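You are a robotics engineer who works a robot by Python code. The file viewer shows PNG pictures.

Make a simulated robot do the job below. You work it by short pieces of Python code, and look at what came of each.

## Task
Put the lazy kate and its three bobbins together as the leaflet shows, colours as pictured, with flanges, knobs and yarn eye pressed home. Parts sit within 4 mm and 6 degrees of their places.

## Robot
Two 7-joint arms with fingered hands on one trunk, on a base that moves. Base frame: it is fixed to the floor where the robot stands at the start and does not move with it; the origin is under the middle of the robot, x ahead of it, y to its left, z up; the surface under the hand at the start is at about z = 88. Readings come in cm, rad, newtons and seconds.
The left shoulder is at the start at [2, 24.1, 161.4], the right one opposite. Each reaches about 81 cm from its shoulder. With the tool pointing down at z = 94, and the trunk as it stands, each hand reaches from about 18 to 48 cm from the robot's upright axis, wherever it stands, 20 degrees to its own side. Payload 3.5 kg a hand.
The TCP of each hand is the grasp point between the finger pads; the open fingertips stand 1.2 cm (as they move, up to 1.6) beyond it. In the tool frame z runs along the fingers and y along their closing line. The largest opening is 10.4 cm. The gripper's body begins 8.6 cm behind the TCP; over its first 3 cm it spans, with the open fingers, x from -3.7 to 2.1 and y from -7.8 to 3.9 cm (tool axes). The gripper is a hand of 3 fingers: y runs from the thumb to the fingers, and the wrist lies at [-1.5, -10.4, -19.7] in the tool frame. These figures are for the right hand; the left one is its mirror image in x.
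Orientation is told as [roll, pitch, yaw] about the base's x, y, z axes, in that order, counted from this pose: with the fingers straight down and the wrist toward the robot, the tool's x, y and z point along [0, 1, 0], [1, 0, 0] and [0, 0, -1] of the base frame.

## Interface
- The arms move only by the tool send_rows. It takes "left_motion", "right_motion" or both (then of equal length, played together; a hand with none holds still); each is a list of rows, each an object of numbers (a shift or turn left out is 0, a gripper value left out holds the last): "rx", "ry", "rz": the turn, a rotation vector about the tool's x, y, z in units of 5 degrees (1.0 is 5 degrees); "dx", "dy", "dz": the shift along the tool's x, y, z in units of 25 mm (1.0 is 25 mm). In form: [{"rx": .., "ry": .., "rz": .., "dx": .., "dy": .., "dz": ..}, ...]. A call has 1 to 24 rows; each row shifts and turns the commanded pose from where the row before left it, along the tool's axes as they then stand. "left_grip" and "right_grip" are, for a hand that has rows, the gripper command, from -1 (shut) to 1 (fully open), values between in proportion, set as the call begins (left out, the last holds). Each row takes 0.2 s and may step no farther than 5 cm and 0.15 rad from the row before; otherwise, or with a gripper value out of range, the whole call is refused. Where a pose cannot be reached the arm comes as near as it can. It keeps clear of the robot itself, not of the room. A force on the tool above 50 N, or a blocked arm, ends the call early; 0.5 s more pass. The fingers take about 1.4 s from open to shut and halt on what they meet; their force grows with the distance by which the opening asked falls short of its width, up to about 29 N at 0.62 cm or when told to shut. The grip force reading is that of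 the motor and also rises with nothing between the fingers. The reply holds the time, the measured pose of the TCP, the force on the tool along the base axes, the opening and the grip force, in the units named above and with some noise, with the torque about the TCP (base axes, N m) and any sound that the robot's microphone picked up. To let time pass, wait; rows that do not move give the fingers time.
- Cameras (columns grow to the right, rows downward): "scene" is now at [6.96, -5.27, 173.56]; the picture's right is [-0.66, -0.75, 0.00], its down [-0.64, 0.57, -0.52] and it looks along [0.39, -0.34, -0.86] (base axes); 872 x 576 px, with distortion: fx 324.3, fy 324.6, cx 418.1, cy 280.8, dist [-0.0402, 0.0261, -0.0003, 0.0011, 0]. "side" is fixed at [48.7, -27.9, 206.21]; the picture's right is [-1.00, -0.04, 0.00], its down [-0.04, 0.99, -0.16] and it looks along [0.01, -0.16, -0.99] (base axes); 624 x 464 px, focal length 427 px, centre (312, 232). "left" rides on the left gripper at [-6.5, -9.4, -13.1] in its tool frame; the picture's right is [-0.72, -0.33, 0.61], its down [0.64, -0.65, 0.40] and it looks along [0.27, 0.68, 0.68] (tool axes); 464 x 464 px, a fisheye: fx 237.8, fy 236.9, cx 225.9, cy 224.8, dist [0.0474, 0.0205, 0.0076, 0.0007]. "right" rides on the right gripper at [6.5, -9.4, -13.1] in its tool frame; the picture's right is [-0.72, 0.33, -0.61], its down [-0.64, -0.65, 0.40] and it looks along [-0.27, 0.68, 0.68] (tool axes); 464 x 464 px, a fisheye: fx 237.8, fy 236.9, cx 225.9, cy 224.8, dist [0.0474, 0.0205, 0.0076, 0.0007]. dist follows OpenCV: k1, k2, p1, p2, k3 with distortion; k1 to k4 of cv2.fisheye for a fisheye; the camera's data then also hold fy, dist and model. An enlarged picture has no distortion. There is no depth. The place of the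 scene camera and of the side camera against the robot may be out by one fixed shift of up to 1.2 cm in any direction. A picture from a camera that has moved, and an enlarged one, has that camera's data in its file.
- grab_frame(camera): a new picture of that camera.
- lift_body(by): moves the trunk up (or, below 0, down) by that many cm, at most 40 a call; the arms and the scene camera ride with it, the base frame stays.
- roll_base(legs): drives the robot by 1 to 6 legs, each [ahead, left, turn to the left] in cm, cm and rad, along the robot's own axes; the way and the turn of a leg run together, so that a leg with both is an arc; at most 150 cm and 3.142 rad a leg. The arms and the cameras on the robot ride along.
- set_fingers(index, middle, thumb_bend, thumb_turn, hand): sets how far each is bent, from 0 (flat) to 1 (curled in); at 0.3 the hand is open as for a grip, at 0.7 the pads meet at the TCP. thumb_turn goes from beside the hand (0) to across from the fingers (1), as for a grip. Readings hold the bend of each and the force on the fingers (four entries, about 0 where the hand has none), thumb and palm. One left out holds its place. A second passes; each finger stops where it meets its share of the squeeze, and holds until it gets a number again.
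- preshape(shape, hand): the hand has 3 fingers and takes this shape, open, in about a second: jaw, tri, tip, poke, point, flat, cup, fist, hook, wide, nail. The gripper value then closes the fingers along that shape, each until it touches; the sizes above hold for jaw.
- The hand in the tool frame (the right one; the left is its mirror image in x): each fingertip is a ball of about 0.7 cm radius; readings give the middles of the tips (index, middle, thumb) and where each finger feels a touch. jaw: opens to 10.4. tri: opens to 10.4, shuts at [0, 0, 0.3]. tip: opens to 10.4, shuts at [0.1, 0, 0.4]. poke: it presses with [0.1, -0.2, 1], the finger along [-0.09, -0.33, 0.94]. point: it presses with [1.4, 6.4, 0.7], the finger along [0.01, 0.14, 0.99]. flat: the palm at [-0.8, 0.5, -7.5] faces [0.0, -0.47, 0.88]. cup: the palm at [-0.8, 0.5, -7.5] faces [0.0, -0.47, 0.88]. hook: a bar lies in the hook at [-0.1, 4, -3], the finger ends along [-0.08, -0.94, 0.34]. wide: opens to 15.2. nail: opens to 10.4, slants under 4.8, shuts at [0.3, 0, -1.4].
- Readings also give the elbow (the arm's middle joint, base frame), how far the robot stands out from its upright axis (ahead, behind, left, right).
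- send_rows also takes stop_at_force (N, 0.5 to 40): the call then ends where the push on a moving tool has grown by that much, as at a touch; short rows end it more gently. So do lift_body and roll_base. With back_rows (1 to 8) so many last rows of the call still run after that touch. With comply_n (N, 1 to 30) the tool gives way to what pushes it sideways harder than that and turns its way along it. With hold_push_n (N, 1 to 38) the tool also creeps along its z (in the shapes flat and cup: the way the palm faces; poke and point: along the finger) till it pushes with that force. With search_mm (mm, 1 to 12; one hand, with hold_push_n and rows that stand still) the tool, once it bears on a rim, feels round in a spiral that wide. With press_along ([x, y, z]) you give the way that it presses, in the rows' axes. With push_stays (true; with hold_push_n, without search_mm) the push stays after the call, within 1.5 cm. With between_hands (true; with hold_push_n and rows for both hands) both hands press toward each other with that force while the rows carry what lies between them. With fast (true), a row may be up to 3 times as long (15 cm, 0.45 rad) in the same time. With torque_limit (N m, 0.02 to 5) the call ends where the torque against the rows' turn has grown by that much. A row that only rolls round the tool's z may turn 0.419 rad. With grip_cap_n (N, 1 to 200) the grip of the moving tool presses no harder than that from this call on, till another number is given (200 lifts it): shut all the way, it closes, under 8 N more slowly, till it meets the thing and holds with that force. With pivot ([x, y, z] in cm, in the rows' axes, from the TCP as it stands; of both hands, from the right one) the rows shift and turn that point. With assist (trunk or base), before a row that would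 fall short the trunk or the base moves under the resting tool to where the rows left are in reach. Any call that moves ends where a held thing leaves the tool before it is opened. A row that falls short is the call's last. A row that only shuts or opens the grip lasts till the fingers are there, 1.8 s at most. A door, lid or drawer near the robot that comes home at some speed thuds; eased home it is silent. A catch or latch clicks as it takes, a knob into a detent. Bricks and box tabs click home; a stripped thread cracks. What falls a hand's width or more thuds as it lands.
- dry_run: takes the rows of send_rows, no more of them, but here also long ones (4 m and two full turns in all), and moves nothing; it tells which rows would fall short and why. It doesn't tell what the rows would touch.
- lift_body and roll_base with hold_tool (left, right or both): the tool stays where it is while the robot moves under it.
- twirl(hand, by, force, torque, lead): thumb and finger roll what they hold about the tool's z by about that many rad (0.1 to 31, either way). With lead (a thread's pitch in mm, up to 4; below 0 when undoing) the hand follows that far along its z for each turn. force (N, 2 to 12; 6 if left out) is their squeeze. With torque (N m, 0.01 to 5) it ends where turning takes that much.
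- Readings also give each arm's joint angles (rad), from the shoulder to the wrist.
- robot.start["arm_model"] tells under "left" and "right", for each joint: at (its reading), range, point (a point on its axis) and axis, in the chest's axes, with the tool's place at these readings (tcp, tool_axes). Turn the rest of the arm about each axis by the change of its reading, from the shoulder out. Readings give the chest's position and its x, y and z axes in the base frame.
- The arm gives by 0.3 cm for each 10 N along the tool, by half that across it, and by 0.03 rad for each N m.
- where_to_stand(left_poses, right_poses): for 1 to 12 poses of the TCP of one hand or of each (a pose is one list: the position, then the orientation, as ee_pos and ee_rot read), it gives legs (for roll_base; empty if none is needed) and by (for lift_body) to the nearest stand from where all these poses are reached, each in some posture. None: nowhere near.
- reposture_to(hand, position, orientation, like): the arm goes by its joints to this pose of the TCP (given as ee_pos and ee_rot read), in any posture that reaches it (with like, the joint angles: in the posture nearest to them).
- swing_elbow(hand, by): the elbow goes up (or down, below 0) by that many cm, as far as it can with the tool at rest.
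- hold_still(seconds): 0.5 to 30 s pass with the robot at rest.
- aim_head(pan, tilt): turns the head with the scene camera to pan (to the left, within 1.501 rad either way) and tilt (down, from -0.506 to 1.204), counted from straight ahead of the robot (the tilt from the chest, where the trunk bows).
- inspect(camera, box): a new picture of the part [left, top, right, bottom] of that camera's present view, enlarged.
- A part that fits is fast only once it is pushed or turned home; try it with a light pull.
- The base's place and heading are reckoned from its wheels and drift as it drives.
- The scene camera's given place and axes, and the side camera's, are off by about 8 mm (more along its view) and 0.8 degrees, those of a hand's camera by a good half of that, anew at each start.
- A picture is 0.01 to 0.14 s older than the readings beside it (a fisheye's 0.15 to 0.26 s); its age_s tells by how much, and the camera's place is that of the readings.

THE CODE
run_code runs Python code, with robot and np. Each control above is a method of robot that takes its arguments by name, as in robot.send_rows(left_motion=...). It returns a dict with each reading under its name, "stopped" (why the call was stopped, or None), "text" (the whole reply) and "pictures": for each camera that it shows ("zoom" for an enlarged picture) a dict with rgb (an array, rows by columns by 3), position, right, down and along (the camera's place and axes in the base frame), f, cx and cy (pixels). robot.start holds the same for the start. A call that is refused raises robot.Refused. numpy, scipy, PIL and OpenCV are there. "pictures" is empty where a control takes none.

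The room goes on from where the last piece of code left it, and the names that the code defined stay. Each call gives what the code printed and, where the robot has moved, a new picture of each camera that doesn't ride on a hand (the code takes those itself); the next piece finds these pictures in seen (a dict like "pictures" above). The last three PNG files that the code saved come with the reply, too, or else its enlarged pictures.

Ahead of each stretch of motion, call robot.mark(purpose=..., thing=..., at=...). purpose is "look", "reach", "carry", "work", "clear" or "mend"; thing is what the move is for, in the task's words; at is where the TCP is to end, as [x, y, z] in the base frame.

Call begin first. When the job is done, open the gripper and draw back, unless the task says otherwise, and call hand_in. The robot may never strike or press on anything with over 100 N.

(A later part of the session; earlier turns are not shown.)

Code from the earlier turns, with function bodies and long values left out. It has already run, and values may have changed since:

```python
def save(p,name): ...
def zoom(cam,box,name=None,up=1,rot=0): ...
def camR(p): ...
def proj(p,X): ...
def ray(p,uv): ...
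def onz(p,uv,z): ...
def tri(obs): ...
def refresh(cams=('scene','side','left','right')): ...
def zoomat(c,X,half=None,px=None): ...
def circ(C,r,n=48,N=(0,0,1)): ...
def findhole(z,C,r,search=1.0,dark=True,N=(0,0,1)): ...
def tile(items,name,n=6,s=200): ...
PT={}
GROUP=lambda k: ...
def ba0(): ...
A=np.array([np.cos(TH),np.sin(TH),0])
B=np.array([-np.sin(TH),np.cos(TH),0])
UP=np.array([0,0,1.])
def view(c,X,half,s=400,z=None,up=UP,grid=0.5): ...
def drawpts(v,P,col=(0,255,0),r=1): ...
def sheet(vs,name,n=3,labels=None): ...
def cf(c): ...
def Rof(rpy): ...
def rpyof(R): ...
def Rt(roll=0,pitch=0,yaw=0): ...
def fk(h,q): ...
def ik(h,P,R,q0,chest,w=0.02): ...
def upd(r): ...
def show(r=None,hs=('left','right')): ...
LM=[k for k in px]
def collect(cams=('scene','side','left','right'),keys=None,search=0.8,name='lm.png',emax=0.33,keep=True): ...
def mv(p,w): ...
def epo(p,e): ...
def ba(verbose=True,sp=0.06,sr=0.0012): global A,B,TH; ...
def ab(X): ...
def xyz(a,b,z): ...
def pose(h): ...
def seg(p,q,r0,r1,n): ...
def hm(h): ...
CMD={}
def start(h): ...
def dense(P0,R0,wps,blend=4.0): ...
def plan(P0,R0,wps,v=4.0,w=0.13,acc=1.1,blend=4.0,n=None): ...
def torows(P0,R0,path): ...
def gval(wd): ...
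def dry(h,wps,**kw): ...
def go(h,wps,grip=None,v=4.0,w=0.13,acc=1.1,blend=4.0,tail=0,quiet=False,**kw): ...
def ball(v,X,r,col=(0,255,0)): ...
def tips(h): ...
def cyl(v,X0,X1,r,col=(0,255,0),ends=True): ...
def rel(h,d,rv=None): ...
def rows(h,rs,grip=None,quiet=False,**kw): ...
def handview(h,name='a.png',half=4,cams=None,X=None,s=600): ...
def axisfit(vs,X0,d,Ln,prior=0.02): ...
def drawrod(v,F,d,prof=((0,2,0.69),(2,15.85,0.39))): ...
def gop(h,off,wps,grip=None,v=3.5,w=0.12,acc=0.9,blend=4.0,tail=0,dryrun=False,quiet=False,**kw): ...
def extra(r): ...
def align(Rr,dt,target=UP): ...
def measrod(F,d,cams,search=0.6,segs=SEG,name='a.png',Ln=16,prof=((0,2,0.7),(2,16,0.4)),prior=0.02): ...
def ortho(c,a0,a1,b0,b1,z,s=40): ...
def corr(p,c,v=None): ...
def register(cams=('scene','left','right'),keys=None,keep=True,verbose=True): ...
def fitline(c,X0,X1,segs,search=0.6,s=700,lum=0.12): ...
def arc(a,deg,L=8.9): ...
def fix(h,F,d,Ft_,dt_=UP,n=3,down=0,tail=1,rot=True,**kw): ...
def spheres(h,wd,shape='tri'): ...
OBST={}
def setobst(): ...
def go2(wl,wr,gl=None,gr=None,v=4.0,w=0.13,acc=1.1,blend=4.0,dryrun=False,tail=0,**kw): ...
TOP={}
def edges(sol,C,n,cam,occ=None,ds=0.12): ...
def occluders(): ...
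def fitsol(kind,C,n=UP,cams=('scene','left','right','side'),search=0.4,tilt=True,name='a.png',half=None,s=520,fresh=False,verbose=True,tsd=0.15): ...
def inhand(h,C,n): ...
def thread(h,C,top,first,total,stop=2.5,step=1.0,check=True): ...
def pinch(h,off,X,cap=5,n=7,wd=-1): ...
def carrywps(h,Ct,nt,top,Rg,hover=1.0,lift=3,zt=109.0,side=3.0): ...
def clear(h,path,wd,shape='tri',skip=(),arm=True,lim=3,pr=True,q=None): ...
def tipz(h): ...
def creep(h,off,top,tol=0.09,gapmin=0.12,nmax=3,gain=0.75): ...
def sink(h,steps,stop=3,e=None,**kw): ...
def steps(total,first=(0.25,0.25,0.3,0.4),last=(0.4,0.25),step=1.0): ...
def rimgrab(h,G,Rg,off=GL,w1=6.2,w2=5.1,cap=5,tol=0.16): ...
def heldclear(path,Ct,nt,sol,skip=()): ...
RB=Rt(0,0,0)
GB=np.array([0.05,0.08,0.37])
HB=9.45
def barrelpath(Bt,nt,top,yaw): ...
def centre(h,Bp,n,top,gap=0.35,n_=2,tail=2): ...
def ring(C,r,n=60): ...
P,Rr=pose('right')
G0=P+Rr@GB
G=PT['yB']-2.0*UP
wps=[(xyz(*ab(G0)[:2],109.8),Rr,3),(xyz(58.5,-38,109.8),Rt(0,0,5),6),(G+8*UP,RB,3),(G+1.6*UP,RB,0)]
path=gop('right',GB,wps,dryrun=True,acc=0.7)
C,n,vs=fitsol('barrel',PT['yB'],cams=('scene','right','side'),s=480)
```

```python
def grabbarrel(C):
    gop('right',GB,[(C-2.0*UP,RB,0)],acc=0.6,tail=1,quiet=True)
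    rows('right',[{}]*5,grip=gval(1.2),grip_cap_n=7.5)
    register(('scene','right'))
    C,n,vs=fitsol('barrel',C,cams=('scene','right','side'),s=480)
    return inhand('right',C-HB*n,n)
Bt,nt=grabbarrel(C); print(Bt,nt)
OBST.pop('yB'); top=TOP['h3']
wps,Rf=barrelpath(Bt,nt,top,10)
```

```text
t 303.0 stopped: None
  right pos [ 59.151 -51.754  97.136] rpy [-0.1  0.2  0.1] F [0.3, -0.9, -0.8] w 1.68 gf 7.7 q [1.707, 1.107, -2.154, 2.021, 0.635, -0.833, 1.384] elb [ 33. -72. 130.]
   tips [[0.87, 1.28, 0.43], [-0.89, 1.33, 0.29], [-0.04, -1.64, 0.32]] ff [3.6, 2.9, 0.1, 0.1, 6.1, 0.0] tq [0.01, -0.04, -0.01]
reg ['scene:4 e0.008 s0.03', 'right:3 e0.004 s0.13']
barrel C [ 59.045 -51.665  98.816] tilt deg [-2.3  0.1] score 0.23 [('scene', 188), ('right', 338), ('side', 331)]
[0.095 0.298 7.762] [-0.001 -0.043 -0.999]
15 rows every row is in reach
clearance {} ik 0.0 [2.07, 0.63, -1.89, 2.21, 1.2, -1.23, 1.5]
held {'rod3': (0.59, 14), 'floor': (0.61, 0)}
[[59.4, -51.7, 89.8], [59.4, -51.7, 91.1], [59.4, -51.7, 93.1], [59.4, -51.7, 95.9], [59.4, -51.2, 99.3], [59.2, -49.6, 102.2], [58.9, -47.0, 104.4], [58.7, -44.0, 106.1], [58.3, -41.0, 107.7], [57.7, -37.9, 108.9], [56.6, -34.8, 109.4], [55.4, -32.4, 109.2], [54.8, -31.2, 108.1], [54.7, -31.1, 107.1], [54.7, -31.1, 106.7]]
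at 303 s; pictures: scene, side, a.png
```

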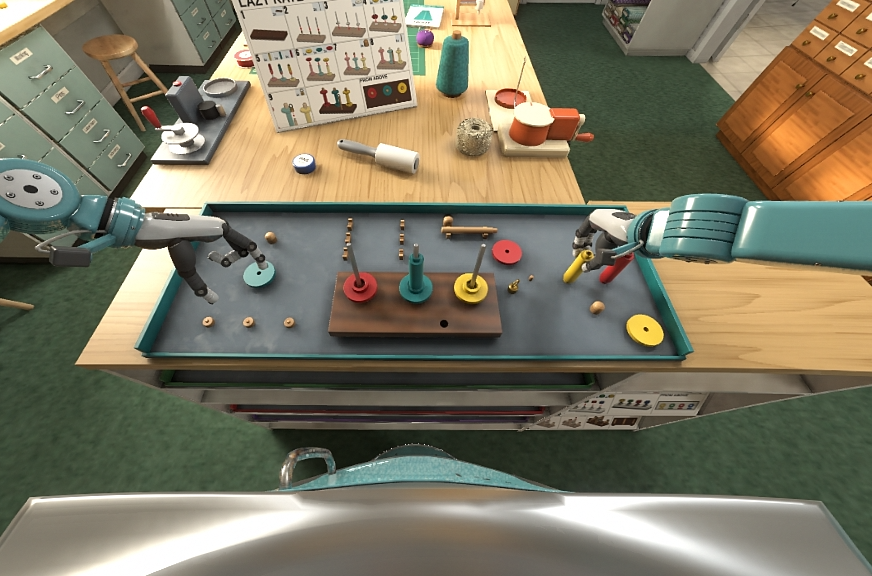

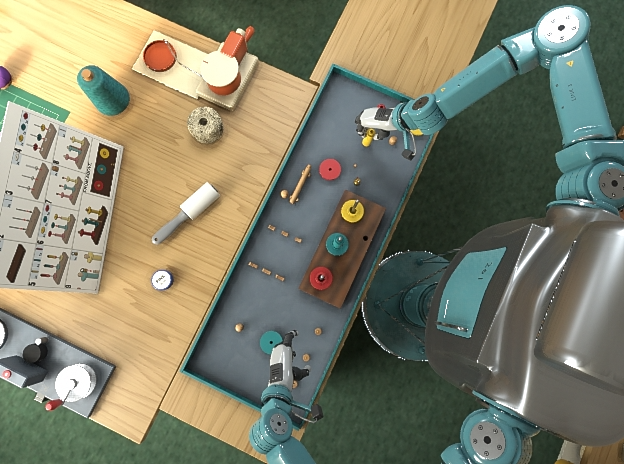

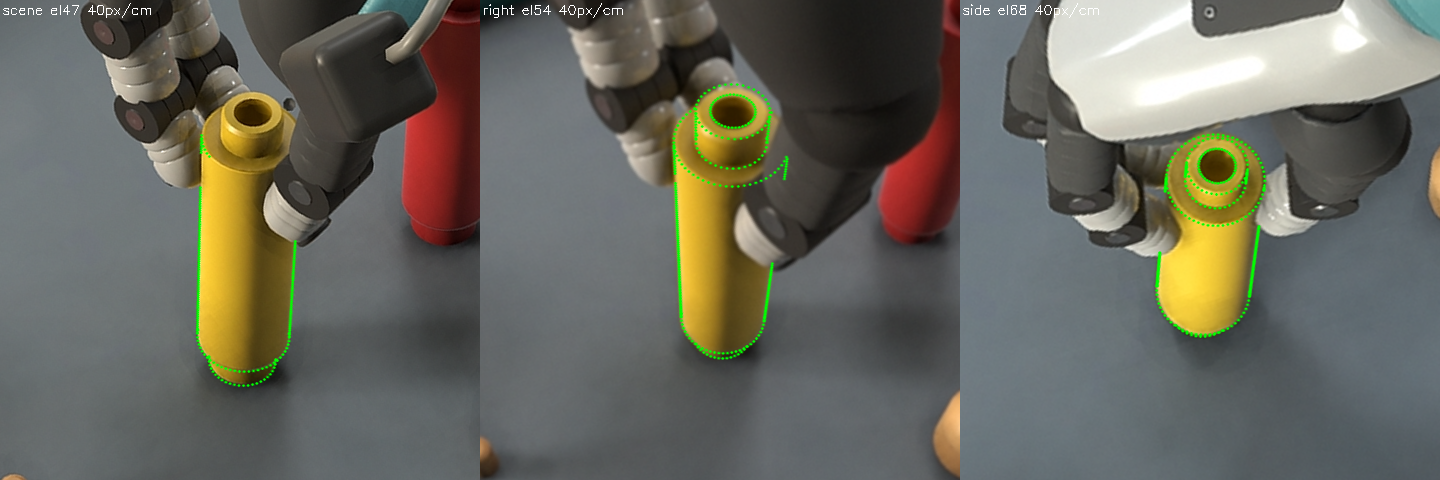

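```python
robot.mark(purpose='carry',thing='yellow barrel',at=list(xyz(54.8,-31.1,101.8)))
gop('right',Bt,wps,tail=3,acc=0.8)
register(('scene','left','right'))
P,Rr=pose('right')
C,n,vs=fitsol('barrel',P+Rr@(Bt+HB*nt),Rr@nt,cams=('scene','left','right','side'),s=500)
print('off bottom',ab(C-HB*n)-ab(top))
sheet([view(c,top+0.5*UP,2.5,500) for c in ('scene','left','right')],'b.png',3)
```

```text
18 rows; miss [0.01  0.281 0.079] [ 0.07 -0.46 -0.31]
t 306.7 stopped: None
  right pos [ 54.813 -30.931 114.586] rpy [0.1 2.1 9.7] F [-0.2, -0.7, -0.3] w 1.74 gf 7.7 q [2.046, 0.625, -1.88, 2.21, 1.176, -1.239, 1.52] elb [ 41. -61. 141.]
   tips [[0.87, 1.28, 0.43], [-0.9, 1.5, 0.44], [-0.1, -1.67, 0.25]] ff [3.7, 3.3, 0.0, 0.0, 6.2, 0.1] touch [[0.55, 0.97, 0.4], [-0.64, 1.16, 0.42], [0.01, -1.11, 0.18]]
reg ['scene:5 e0.005 s0.02', 'left:1 e0.001 s0.10', 'right:4 e0.004 s0.13']
barrel C [ 54.848 -30.908 116.318] tilt deg [2.1 1.6] score 0.225 [('scene', 197), ('left', 394), ('right', 329), ('side', 223)]
off bottom [-0.242 -0.04   0.738]
at 307 s; pictures: scene, side, a.png, b.png
```

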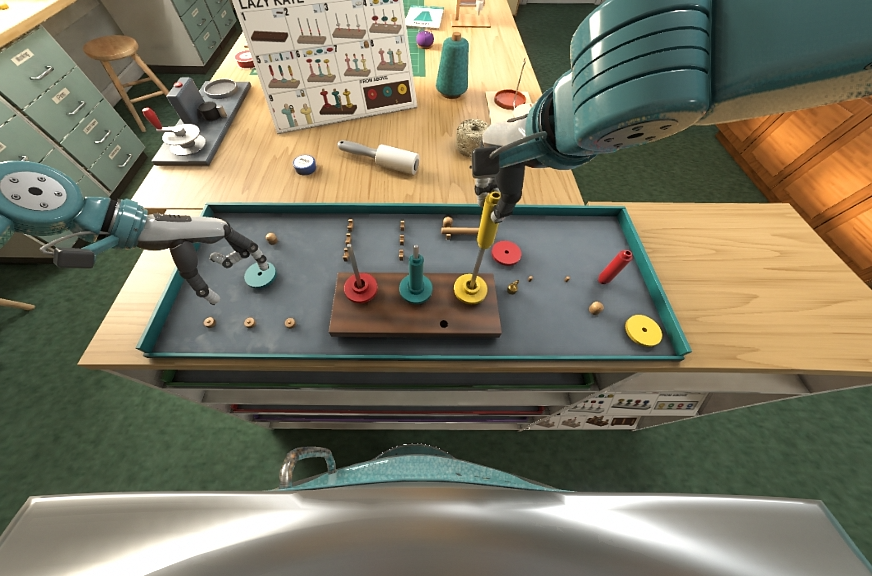

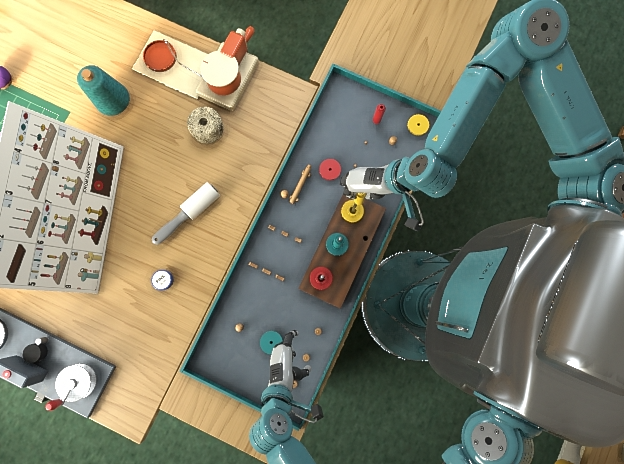

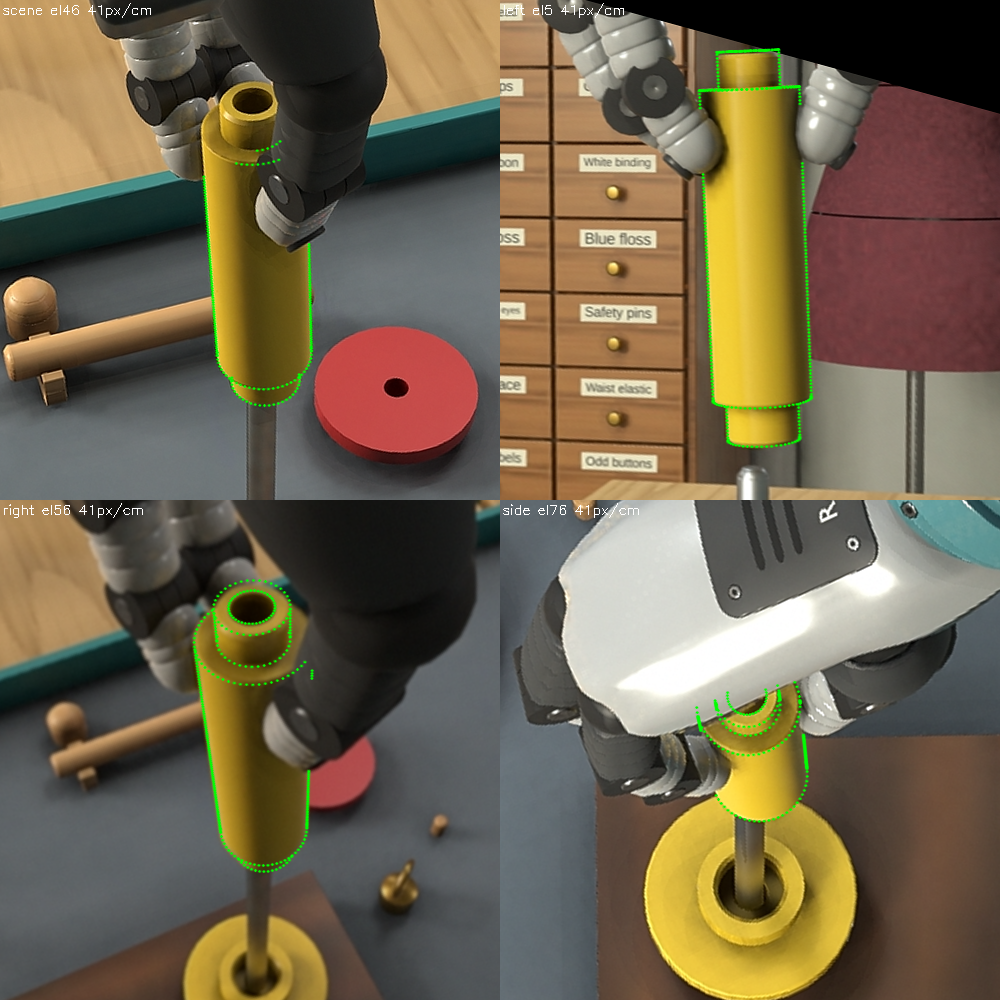

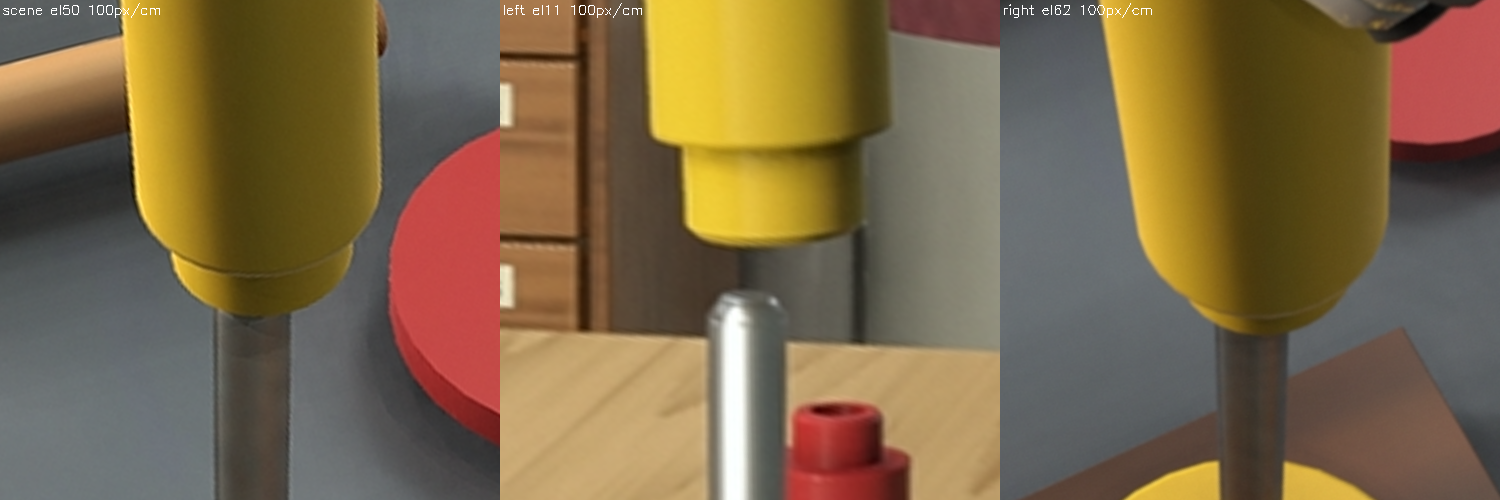

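```python
Bt,nt,e,gap=centre('right',C-HB*n,n,top,gap=0.4,n_=3)
if np.linalg.norm(e)<0.22:
    r=sink('right',steps(gap+11.08+1.4,first=(0.1,0.2,0.25,0.3,0.4),last=(0.5,0.4,0.3,0.3,0.3,0.3)),e=e*1.5,stop=4)
    P,Rr=pose('right'); print('bottom',ab(P+Rr@Bt))
    register(('scene','left','right'))
    C,n,vs=fitsol('barrel',xyz(54.76,-31.13,103.5),cams=('scene','left','right'),s=500,tilt=False)
```

```text
lateral [0.049 0.218] gap 0.29 tilt [0.1 0.1]
at 308 s; pictures: scene, side
```

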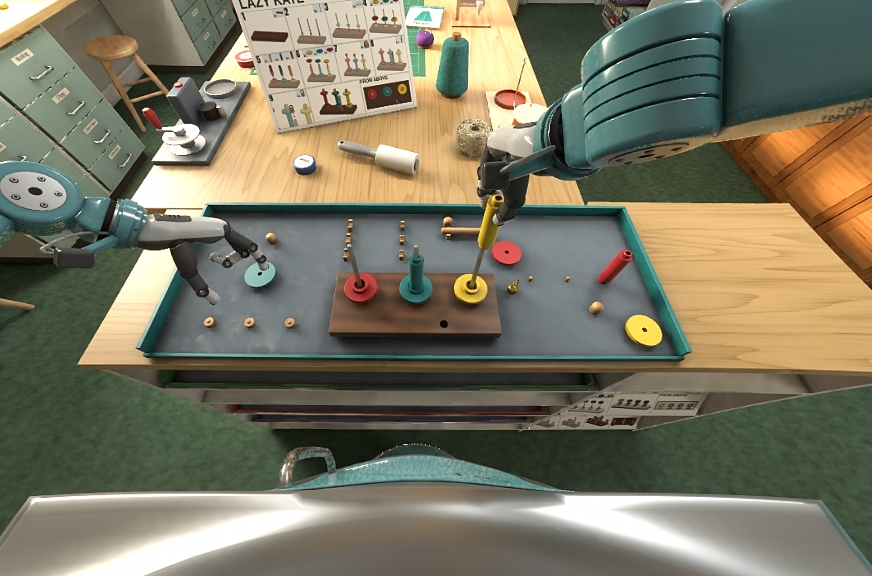

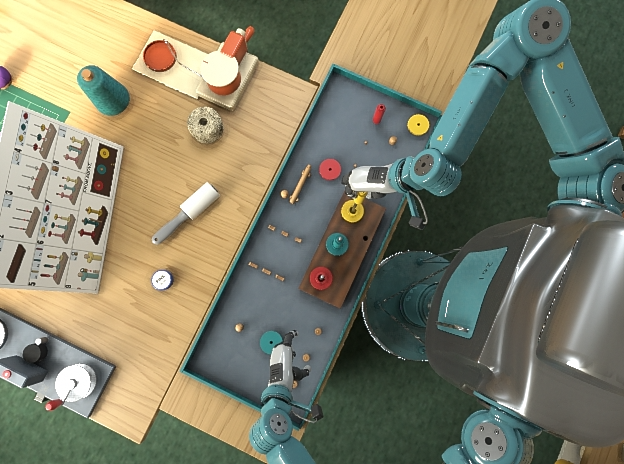

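```python
r=sink('right',steps(gap+11.08+1.4,first=(0.03,0.15,0.25,0.3,0.4),last=(0.5,0.4,0.3,0.3,0.3,0.3)),e=e*1.4,stop=4)
P,Rr=pose('right'); print('bottom',ab(P+Rr@Bt))
register(('scene','left','right'))
C,n,vs=fitsol('barrel',P+Rr@(Bt+HB*nt),cams=('scene','left','right'),s=500,tilt=False)
```

```text
t 314.2 stopped: None
  right pos [ 54.917 -31.201 101.546] rpy [ 1.3 -0.3  9.7] F [-0.2, -0.2, 4.1] w 1.81 gf 7.7 q [1.728, 0.599, -2.051, 2.189, 0.672, -1.168, 1.73] elb [ 43. -60. 132.]
   tips [[0.91, 1.32, 0.37], [-0.92, 1.33, 0.31], [0.02, -1.58, 0.25]] ff [4.1, 4.0, 0.0, 0.1, 6.9, 0.0] tq [0.02, -0.01, 0.02]
bottom [ 54.896 -31.238  93.829]
reg ['scene:4 e0.004 s0.03', 'left:1 e0.001 s0.08', 'right:3 e0.004 s0.08']
barrel C [ 54.768 -31.189 103.518] tilt deg [0. 0.] score 0.17 [('left', 385), ('right', 326)]
at 314 s; pictures: scene, side, a.png
```

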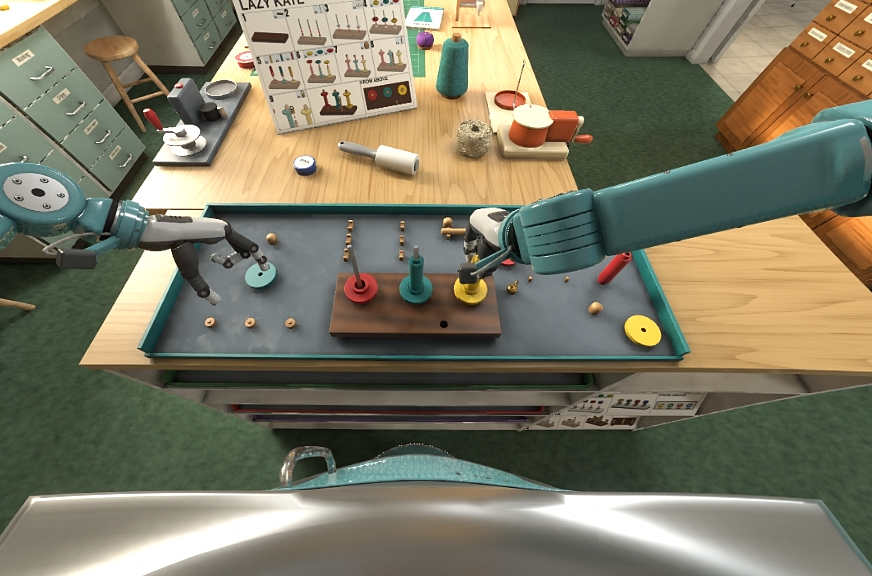

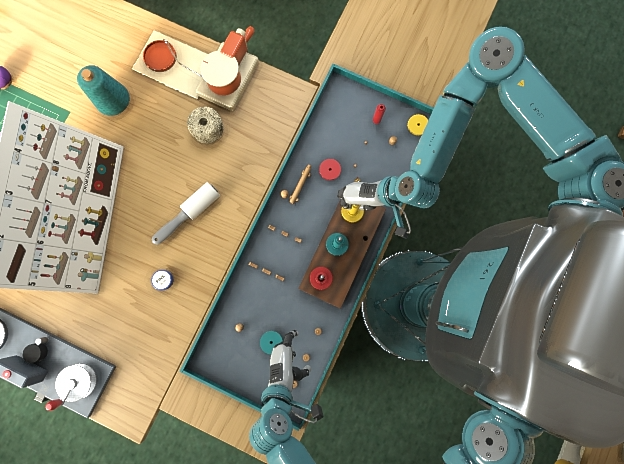

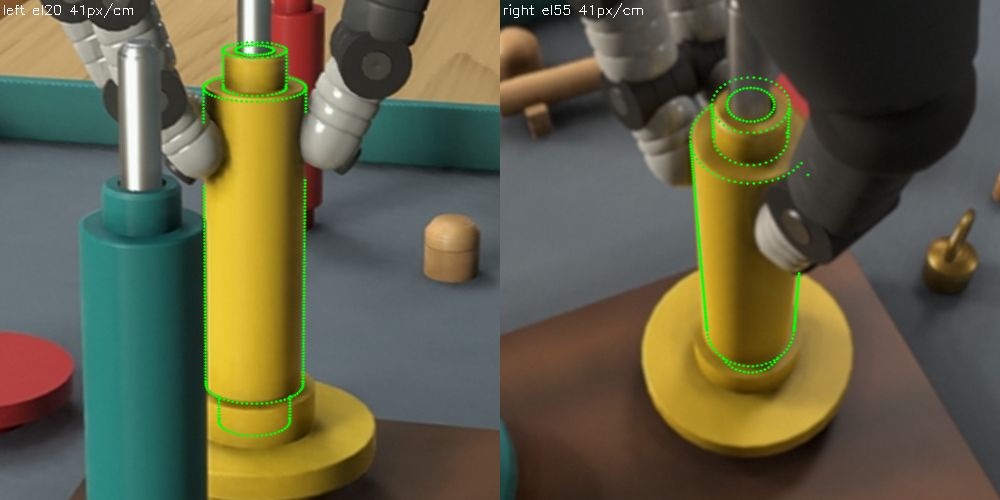

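```python
OBST['B3']=(54.76,-31.14,95,102.6,1.2); OBST['B3t']=(54.76,-31.14,95,103.5,0.75)
robot.mark(purpose='clear',thing='yellow barrel',at=list(pose('right')[0]+8*UP))
rows('right',[{},{}],grip=gval(3.9),quiet=True)
P,Rr=pose('right'); G0=P+Rr@GB
G=PT['rB']-2.0*UP
wps=[(xyz(*ab(G0)[:2],109.8),Rr,3),(xyz(58.0,-45,109),Rt(0,0,0),6),(G+8*UP,RB,3),(G+1.6*UP,RB,0)]
path=gop('right',GB,wps,dryrun=True,acc=0.7); res=clear('right',path,3.8,'tri')
assert min(v[0] for v in res.values())>0.4
robot.mark(purpose='reach',thing='red barrel',at=list(G))
gop('right',GB,wps,acc=0.7,tail=2)
register(('scene','left','right')); LM.remove('rB')
C,n,vs=fitsol('barrel',PT['rB'],cams=('scene','right','side'),s=480)
```

```text
18 rows every row is in reach
clearance {'B3': (0.59, 1, 30), 'rB': (0.74, 17, 14), 'B3t': (1.04, 1, 30), 'rod3': (1.4, 0, 30)} ik 0.0 [1.78, 1.27, -2.2, 1.93, 0.8, -0.67, 1.09]
20 rows; miss [ 0.14   0.226 -0.001] [-0.12  0.3   0.01]
t 319.9 stopped: None
  right pos [ 59.518 -58.977  98.626] rpy [-0.2  0.2  0. ] F [0.2, -0.4, 0.9] w 3.85 gf 0.0 q [1.688, 1.276, -2.096, 1.918, 0.798, -0.696, 1.065] elb [ 27. -74. 131.]
   tips [[0.86, 2.59, 0.35], [-0.89, 2.72, 0.42], [0.0, -2.69, 0.31]] ff [0.0, 0.0, 0.0, 0.0, 0.0, 0.0] touch None
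reg ['scene:5 e0.010 s0.05', 'left:1 e0.001 s0.09', 'right:3 e0.002 s0.15']
barrel C [ 59.457 -59.148  98.688] tilt deg [-0.3  0.1] score 0.233 [('scene', 397), ('right', 357), ('side', 410)]
at 320 s; pictures: scene, side, a.png
```

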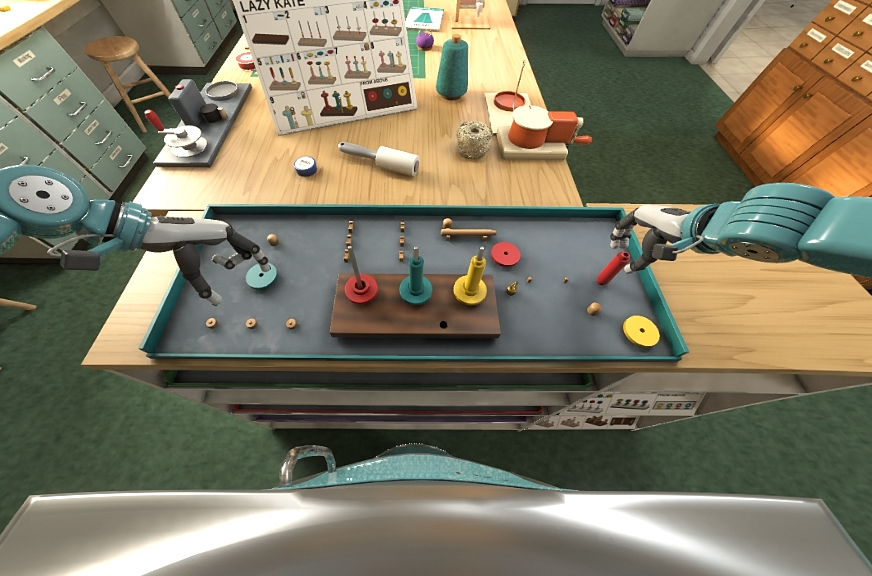

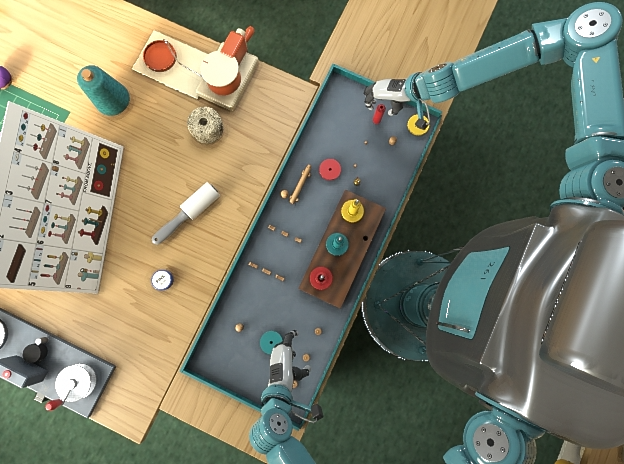

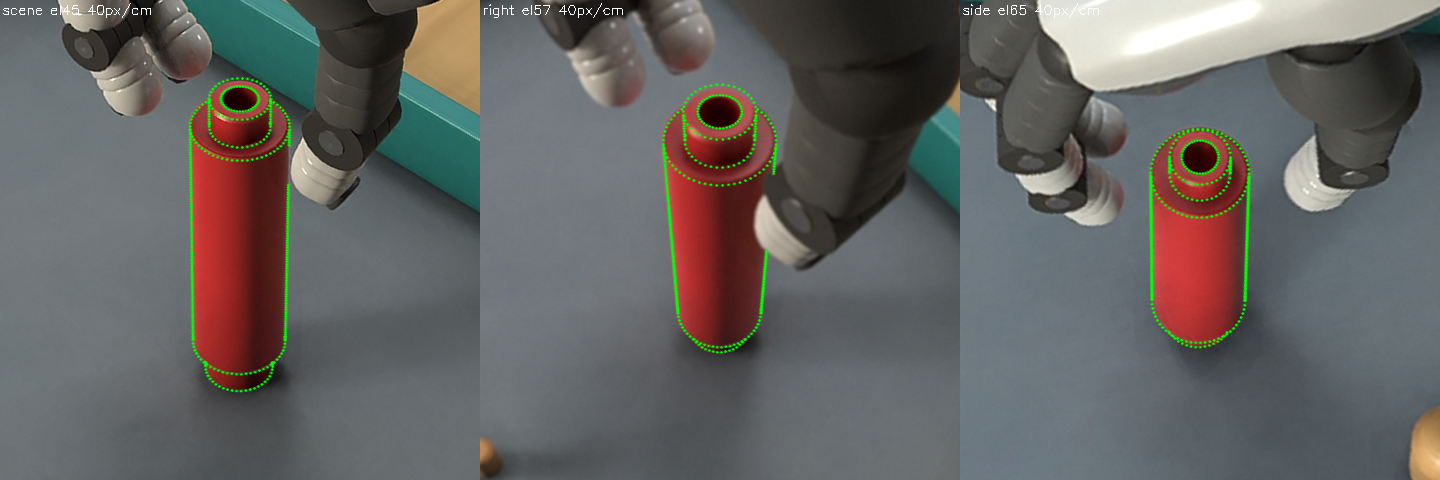

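```python
GB=np.array([0.0,-0.05,0.37])
Bt,nt=grabbarrel(C); print(Bt,nt)
OBST.pop('rB'); top=TOP['h1']
wps,Rf=barrelpath(Bt,nt,top,20)
```

```text
t 322.8 stopped: None
  right pos [ 59.317 -59.269  97.096] rpy [ 0.4 -0.2  0.1] F [0.8, -0.5, 0.2] w 1.98 gf 7.4 q [1.637, 1.269, -2.093, 1.892, 0.738, -0.649, 1.112] elb [ 28. -74. 130.]
   tips [[1.0, 1.72, 0.43], [-0.87, 1.66, 0.23], [-0.01, -1.47, 0.24]] ff [2.7, 2.8, 0.0, 0.0, 5.4, 0.1] tq [0.0, -0.02, -0.04]
reg ['scene:4 e0.008 s0.03', 'right:2 e0.001 s0.10']
barrel C [ 59.552 -59.094  98.71 ] tilt deg [1.  0.7] score 0.219 [('scene', 375), ('right', 357), ('side', 345)]
[0.002 0.047 7.835] [ 0.019  0.021 -1.   ]
23 rows every row is in reach
clearance {} ik 0.0 [1.92, 0.05, -1.76, 1.8, 1.13, -1.24, 1.55]
held {'floor': (0.5, 0), 'rod1': (0.59, 22)}
[[59.4, -59.2, 89.7], [59.4, -59.2, 90.9], [59.4, -59.2, 92.9], [59.4, -59.2, 95.7], [59.4, -58.7, 99.0], [59.3, -56.9, 101.7], [59.1, -54.1, 103.5], [58.9, -50.9, 104.6], [58.7, -47.8, 105.6], [58.5, -44.6, 106.7], [58.3, -41.4, 107.8], [58.1, -38.3, 108.7], [57.8, -35.0, 109.3], [57.4, -31.7, 109.5], [57.0, -28.4, 109.5], [56.6, -25.0, 109.4], [56.1, -21.7, 109.3], [55.7, -18.4, 109.3], [55.3, -15.1, 109.2], [54.9, -12.5, 109.1], [54.8, -11.1, 108.1], [54.7, -11.1, 107.0], [54.7, -11.1, 106.7]]
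at 323 s; pictures: scene, side, a.png
```

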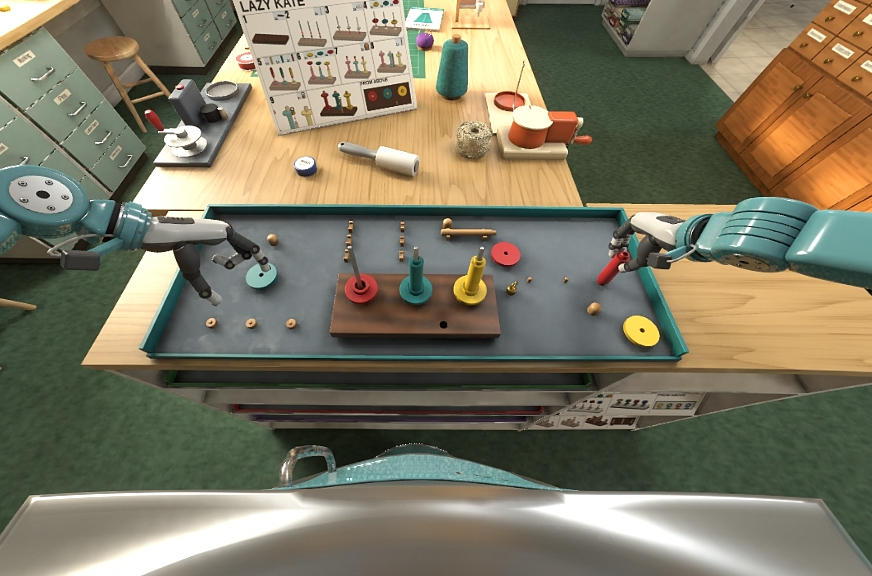

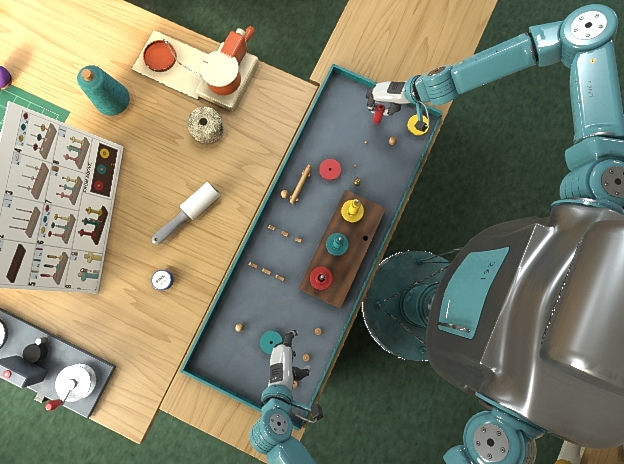

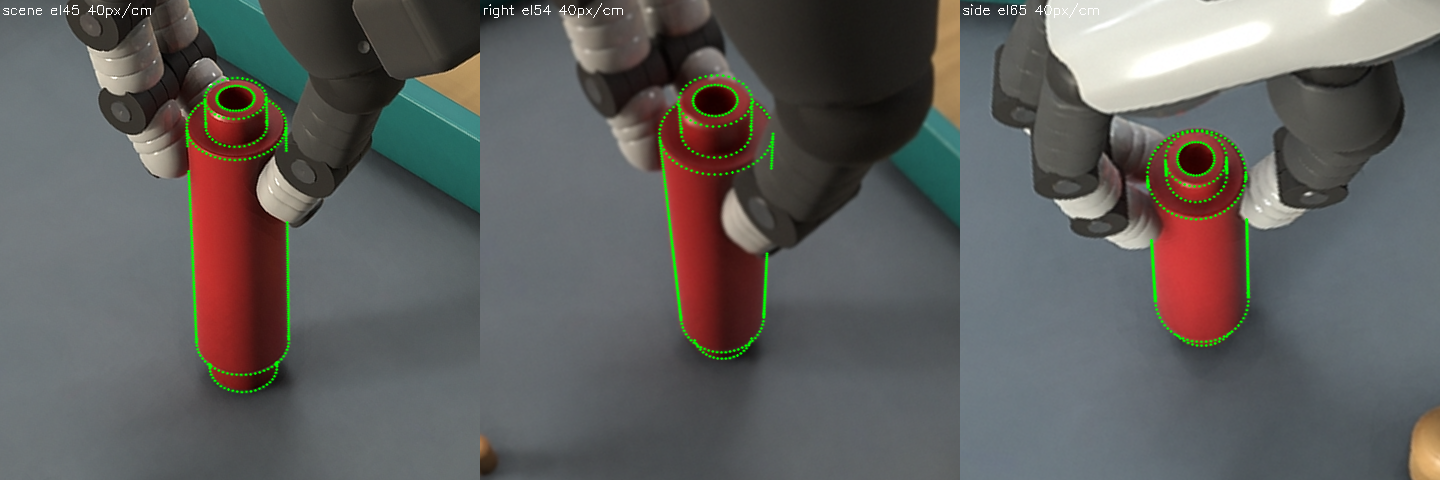

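```python
nt=np.array([0,0,-1.0]); Bt=np.array([0.03,0.1,7.8]); wps,Rf=barrelpath(Bt,nt,top,20)
robot.mark(purpose='carry',thing='red barrel',at=list(xyz(54.8,-11.1,101.8)))
gop('right',Bt,wps,tail=3,acc=0.8,v=3.9)
register(('scene','left','right'))
P,Rr=pose('right')
C,n,vs=fitsol('barrel',P+Rr@(Bt+HB*nt),Rr@nt,cams=('scene','left','right','side'),s=500)
print('off bottom',ab(C-HB*n)-ab(top))
sheet([view(c,top+0.5*UP,2.5,500) for c in ('scene','left','right')],'b.png',3)
```

```text
23 rows every row is in reach
clearance {} ik 0.0 [1.92, 0.03, -1.76, 1.76, 1.16, -1.25, 1.52]
held {'floor': (0.55, 0), 'rod1': (0.59, 22)}
[[59.4, -59.2, 89.8], [59.4, -59.2, 91.0], [59.4, -59.2, 93.0], [59.4, -59.2, 95.7], [59.4, -58.7, 99.0], [59.3, -56.9, 101.8], [59.1, -54.1, 103.5], [58.9, -50.9, 104.6], [58.7, -47.7, 105.6], [58.5, -44.6, 106.7], [58.3, -41.4, 107.8], [58.1, -38.2, 108.7], [57.8, -35.0, 109.3], [57.4, -31.7, 109.5], [57.0, -28.3, 109.5], [56.6, -25.0, 109.4], [56.1, -21.7, 109.3], [55.7, -18.4, 109.3], [55.3, -15.1, 109.2], [54.9, -12.5, 109.1], [54.8, -11.1, 108.1], [54.7, -11.1, 107.0], [54.7, -11.1, 106.7]]
24 rows; miss [ 0.28  -0.189 -0.203] [-0.11  0.12 -0.05]
t 327.7 stopped: None
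  right pos [ 54.945 -11.367 114.336] rpy [-0.1  0.1 20. ] F [0.1, 0.4, 0.2] w 1.69 gf 7.3 q [1.97, 0.021, -1.792, 1.763, 1.206, -1.208, 1.524] elb [ 45. -43. 141.]
   tips [[0.83, 1.66, 0.38], [-0.9, 1.56, 0.36], [-0.07, -1.48, 0.3]] ff [3.0, 2.7, 0.1, 0.0, 5.2, 0.1] touch [[0.59, 1.17, 0.38], [-0.62, 1.17, 0.4], [-0.01, -0.93, 0.27]]
reg ['scene:4 e0.007 s0.03', 'left:1 e0.001 s0.08', 'right:2 e0.002 s0.08']
barrel C [ 54.952 -11.027 115.937] tilt deg [-1.3  2.5] score 0.226 [('scene', 189), ('left', 390), ('right', 355)]
off bottom [ 0.412 -0.32   0.358]
at 328 s; pictures: scene, side, a.png, b.png
```

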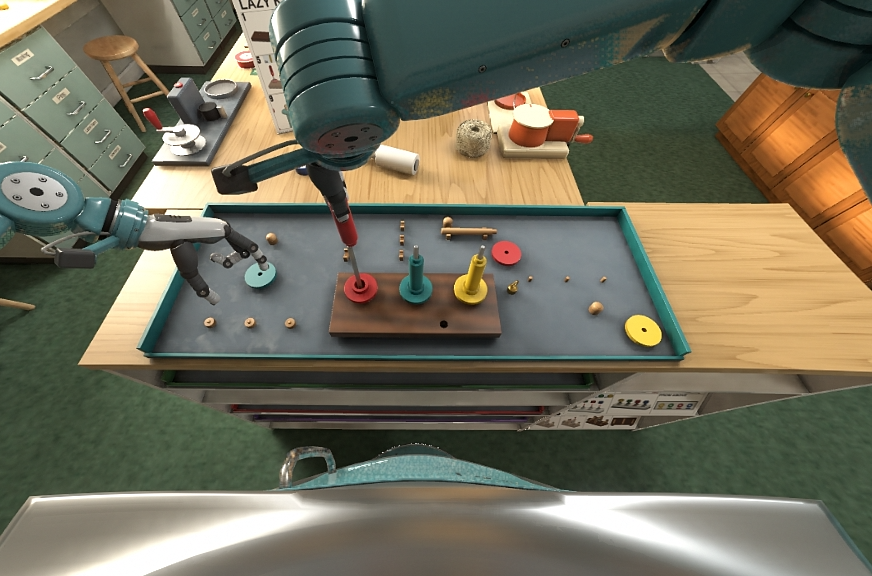

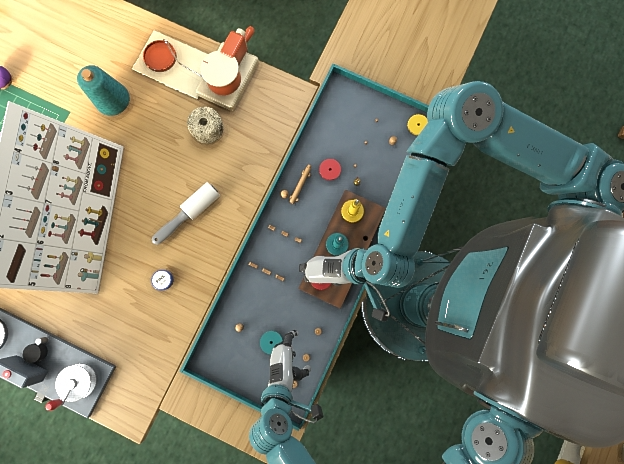

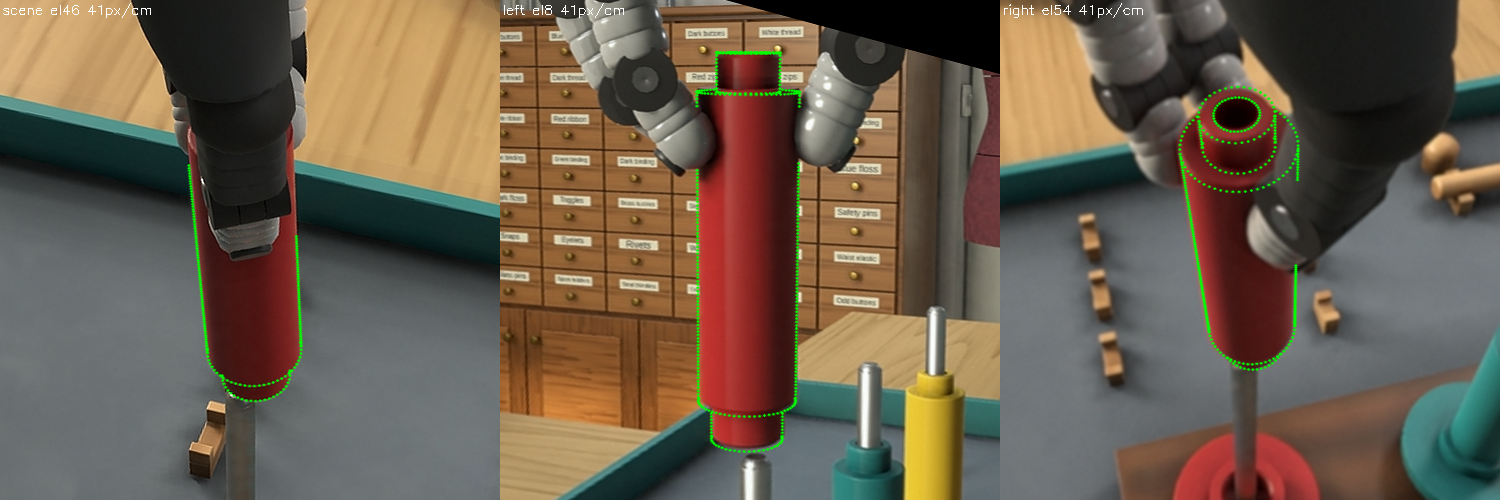

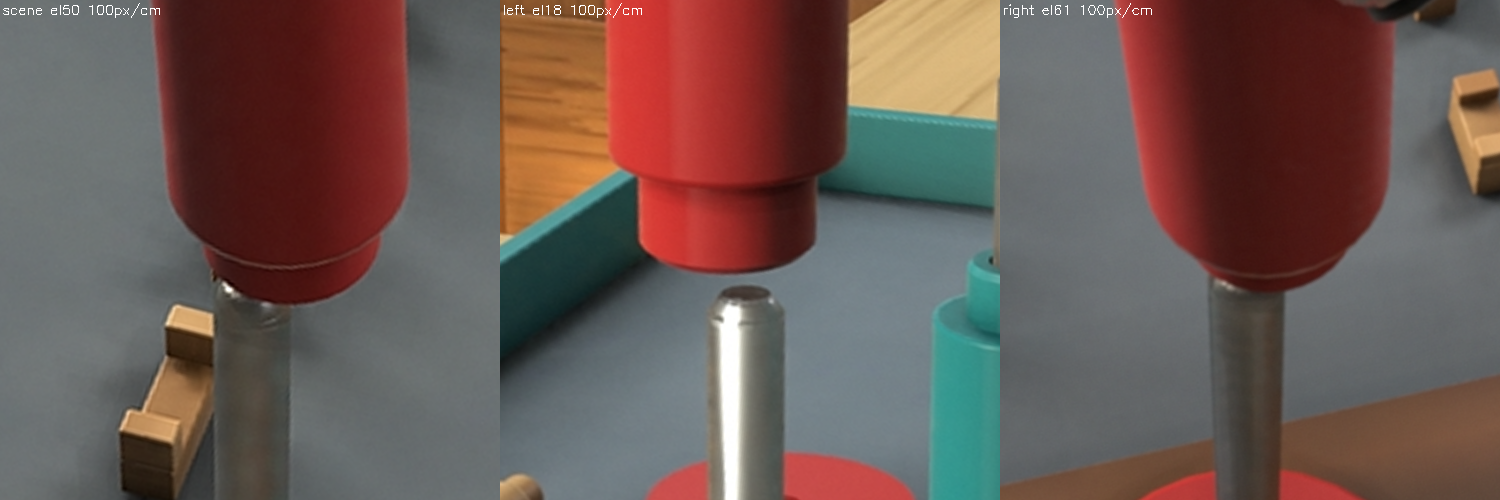

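```python
def centre(h,Bp,n,top,gap=0.35,n_=2,tail=2,disc=0.35):
    miss=(pose(h)[0]-CMD[h][0]) if h in CMD else np.zeros(3)
    r,off,dt=fix(h,Bp,n,top+gap*UP+disc*miss,n=n_,tail=tail,quiet=True)
    P,Rr=pose(h); e=top-(P+Rr@off); g=-e[2]; e[2]=0; print('lateral',(e@np.c_[A,B]).round(3),'gap',round(g,2),'tilt',np.degrees([(Rr@dt)@A,(Rr@dt)@B]).round(1))
    return off,dt,e,g
Bt,nt,e,gap=centre('right',C-HB*n,n,top,gap=0.4,n_=3)
if np.linalg.norm(e)<0.26:
    r=sink('right',steps(gap+11.08+1.4,first=(0.03,0.15,0.25,0.3,0.4),last=(0.5,0.4,0.3,0.3,0.3,0.3)),e=e*1.3,stop=4)
    P,Rr=pose('right'); print('bottom',ab(P+Rr@Bt))
    register(('scene','left','right'))
    C,n,vs=fitsol('barrel',P+Rr@(Bt+HB*nt),cams=('scene','left','right'),s=500,tilt=False)
```

```text
lateral [ 0.151 -0.094] gap 0.4 tilt [0.  0.1]
   >> stopped in row 6 (right hand): the force on the tool changed by as much as was asked; the commanded pose now lies on the row's line, as far along as the tool got
t 330.4 stopped: stopped in row 6 (right hand): the force on the tool changed by as much as was asked; the commanded pose now lies on the row's line, as far along as the tool got
  right pos [ 54.597 -11.189 113.746] rpy [ 2.6  0.5 20.1] F [-0.2, -0.2, -0.2] w 2.09 gf 7.5 q [1.943, 0.049, -1.787, 1.782, 1.183, -1.18, 1.545] elb [ 46. -45. 140.]
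   tips [[0.8, 1.59, 0.33], [-0.92, 1.68, 0.29], [0.05, -1.44, 0.15]] ff [3.2, 2.3, 0.1, 0.0, 4.7, 0.0] tq [0.01, -0.03, -0.02]
bottom [ 54.635 -10.93  105.909]
reg ['scene:4 e0.005 s0.02', 'left:1 e0.001 s0.09', 'right:2 e0.001 s0.03']
barrel C [ 54.967 -11.368 115.784] tilt deg [0. 0.] score 0.192 [('scene', 165), ('left', 360), ('right', 311)]
at 331 s; pictures: scene, side, a.png
```

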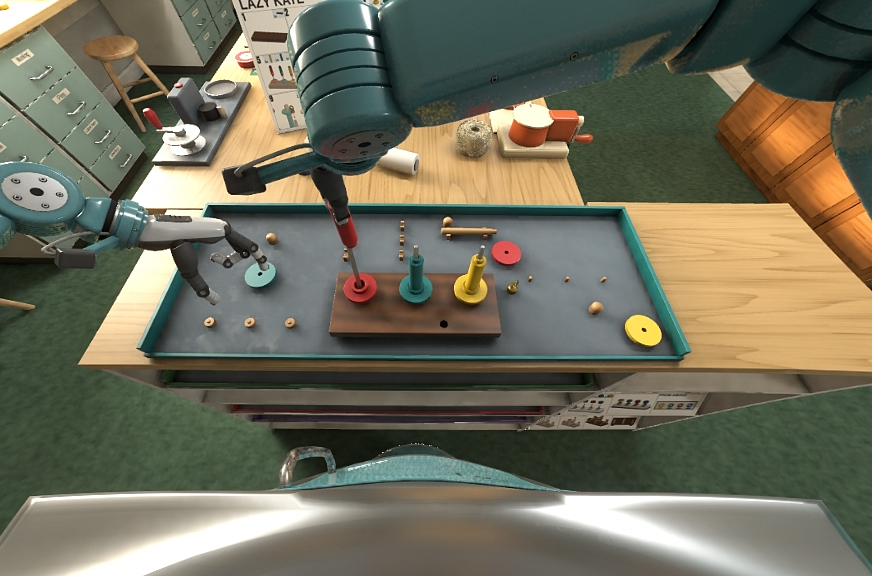

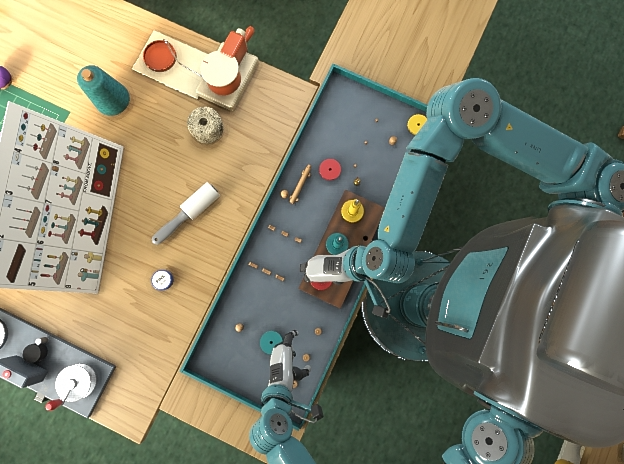

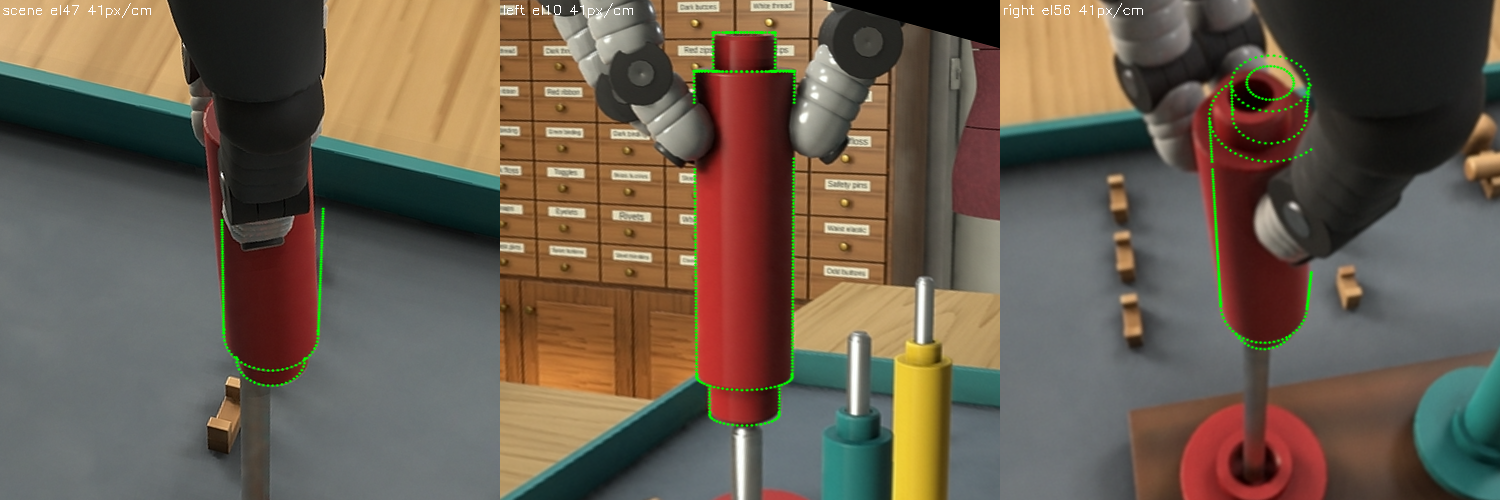

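```python
C,n,vs=fitsol('barrel',xyz(54.8,-11.1,115.75),np.array([-0.02*A+0.045*B+UP][0]),cams=('scene','left','right'),s=500)
print('off bottom',ab(C-HB*n)-ab(top)); print(inhand('right',C-HB*n,n))
sheet([view(c,top+0.5*UP,2.5,500) for c in ('scene','left','right')],'b.png',3)
```

```text
barrel C [ 54.771 -10.946 115.734] tilt deg [-1.6  3. ] score 0.227 [('scene', 182), ('left', 389), ('right', 330)]
off bottom [ 0.282 -0.333  0.15 ]
(array([-0.727,  0.384,  7.428]), array([ 0.104, -0.016, -0.996]))
at 331 s; pictures: a.png, b.png
```

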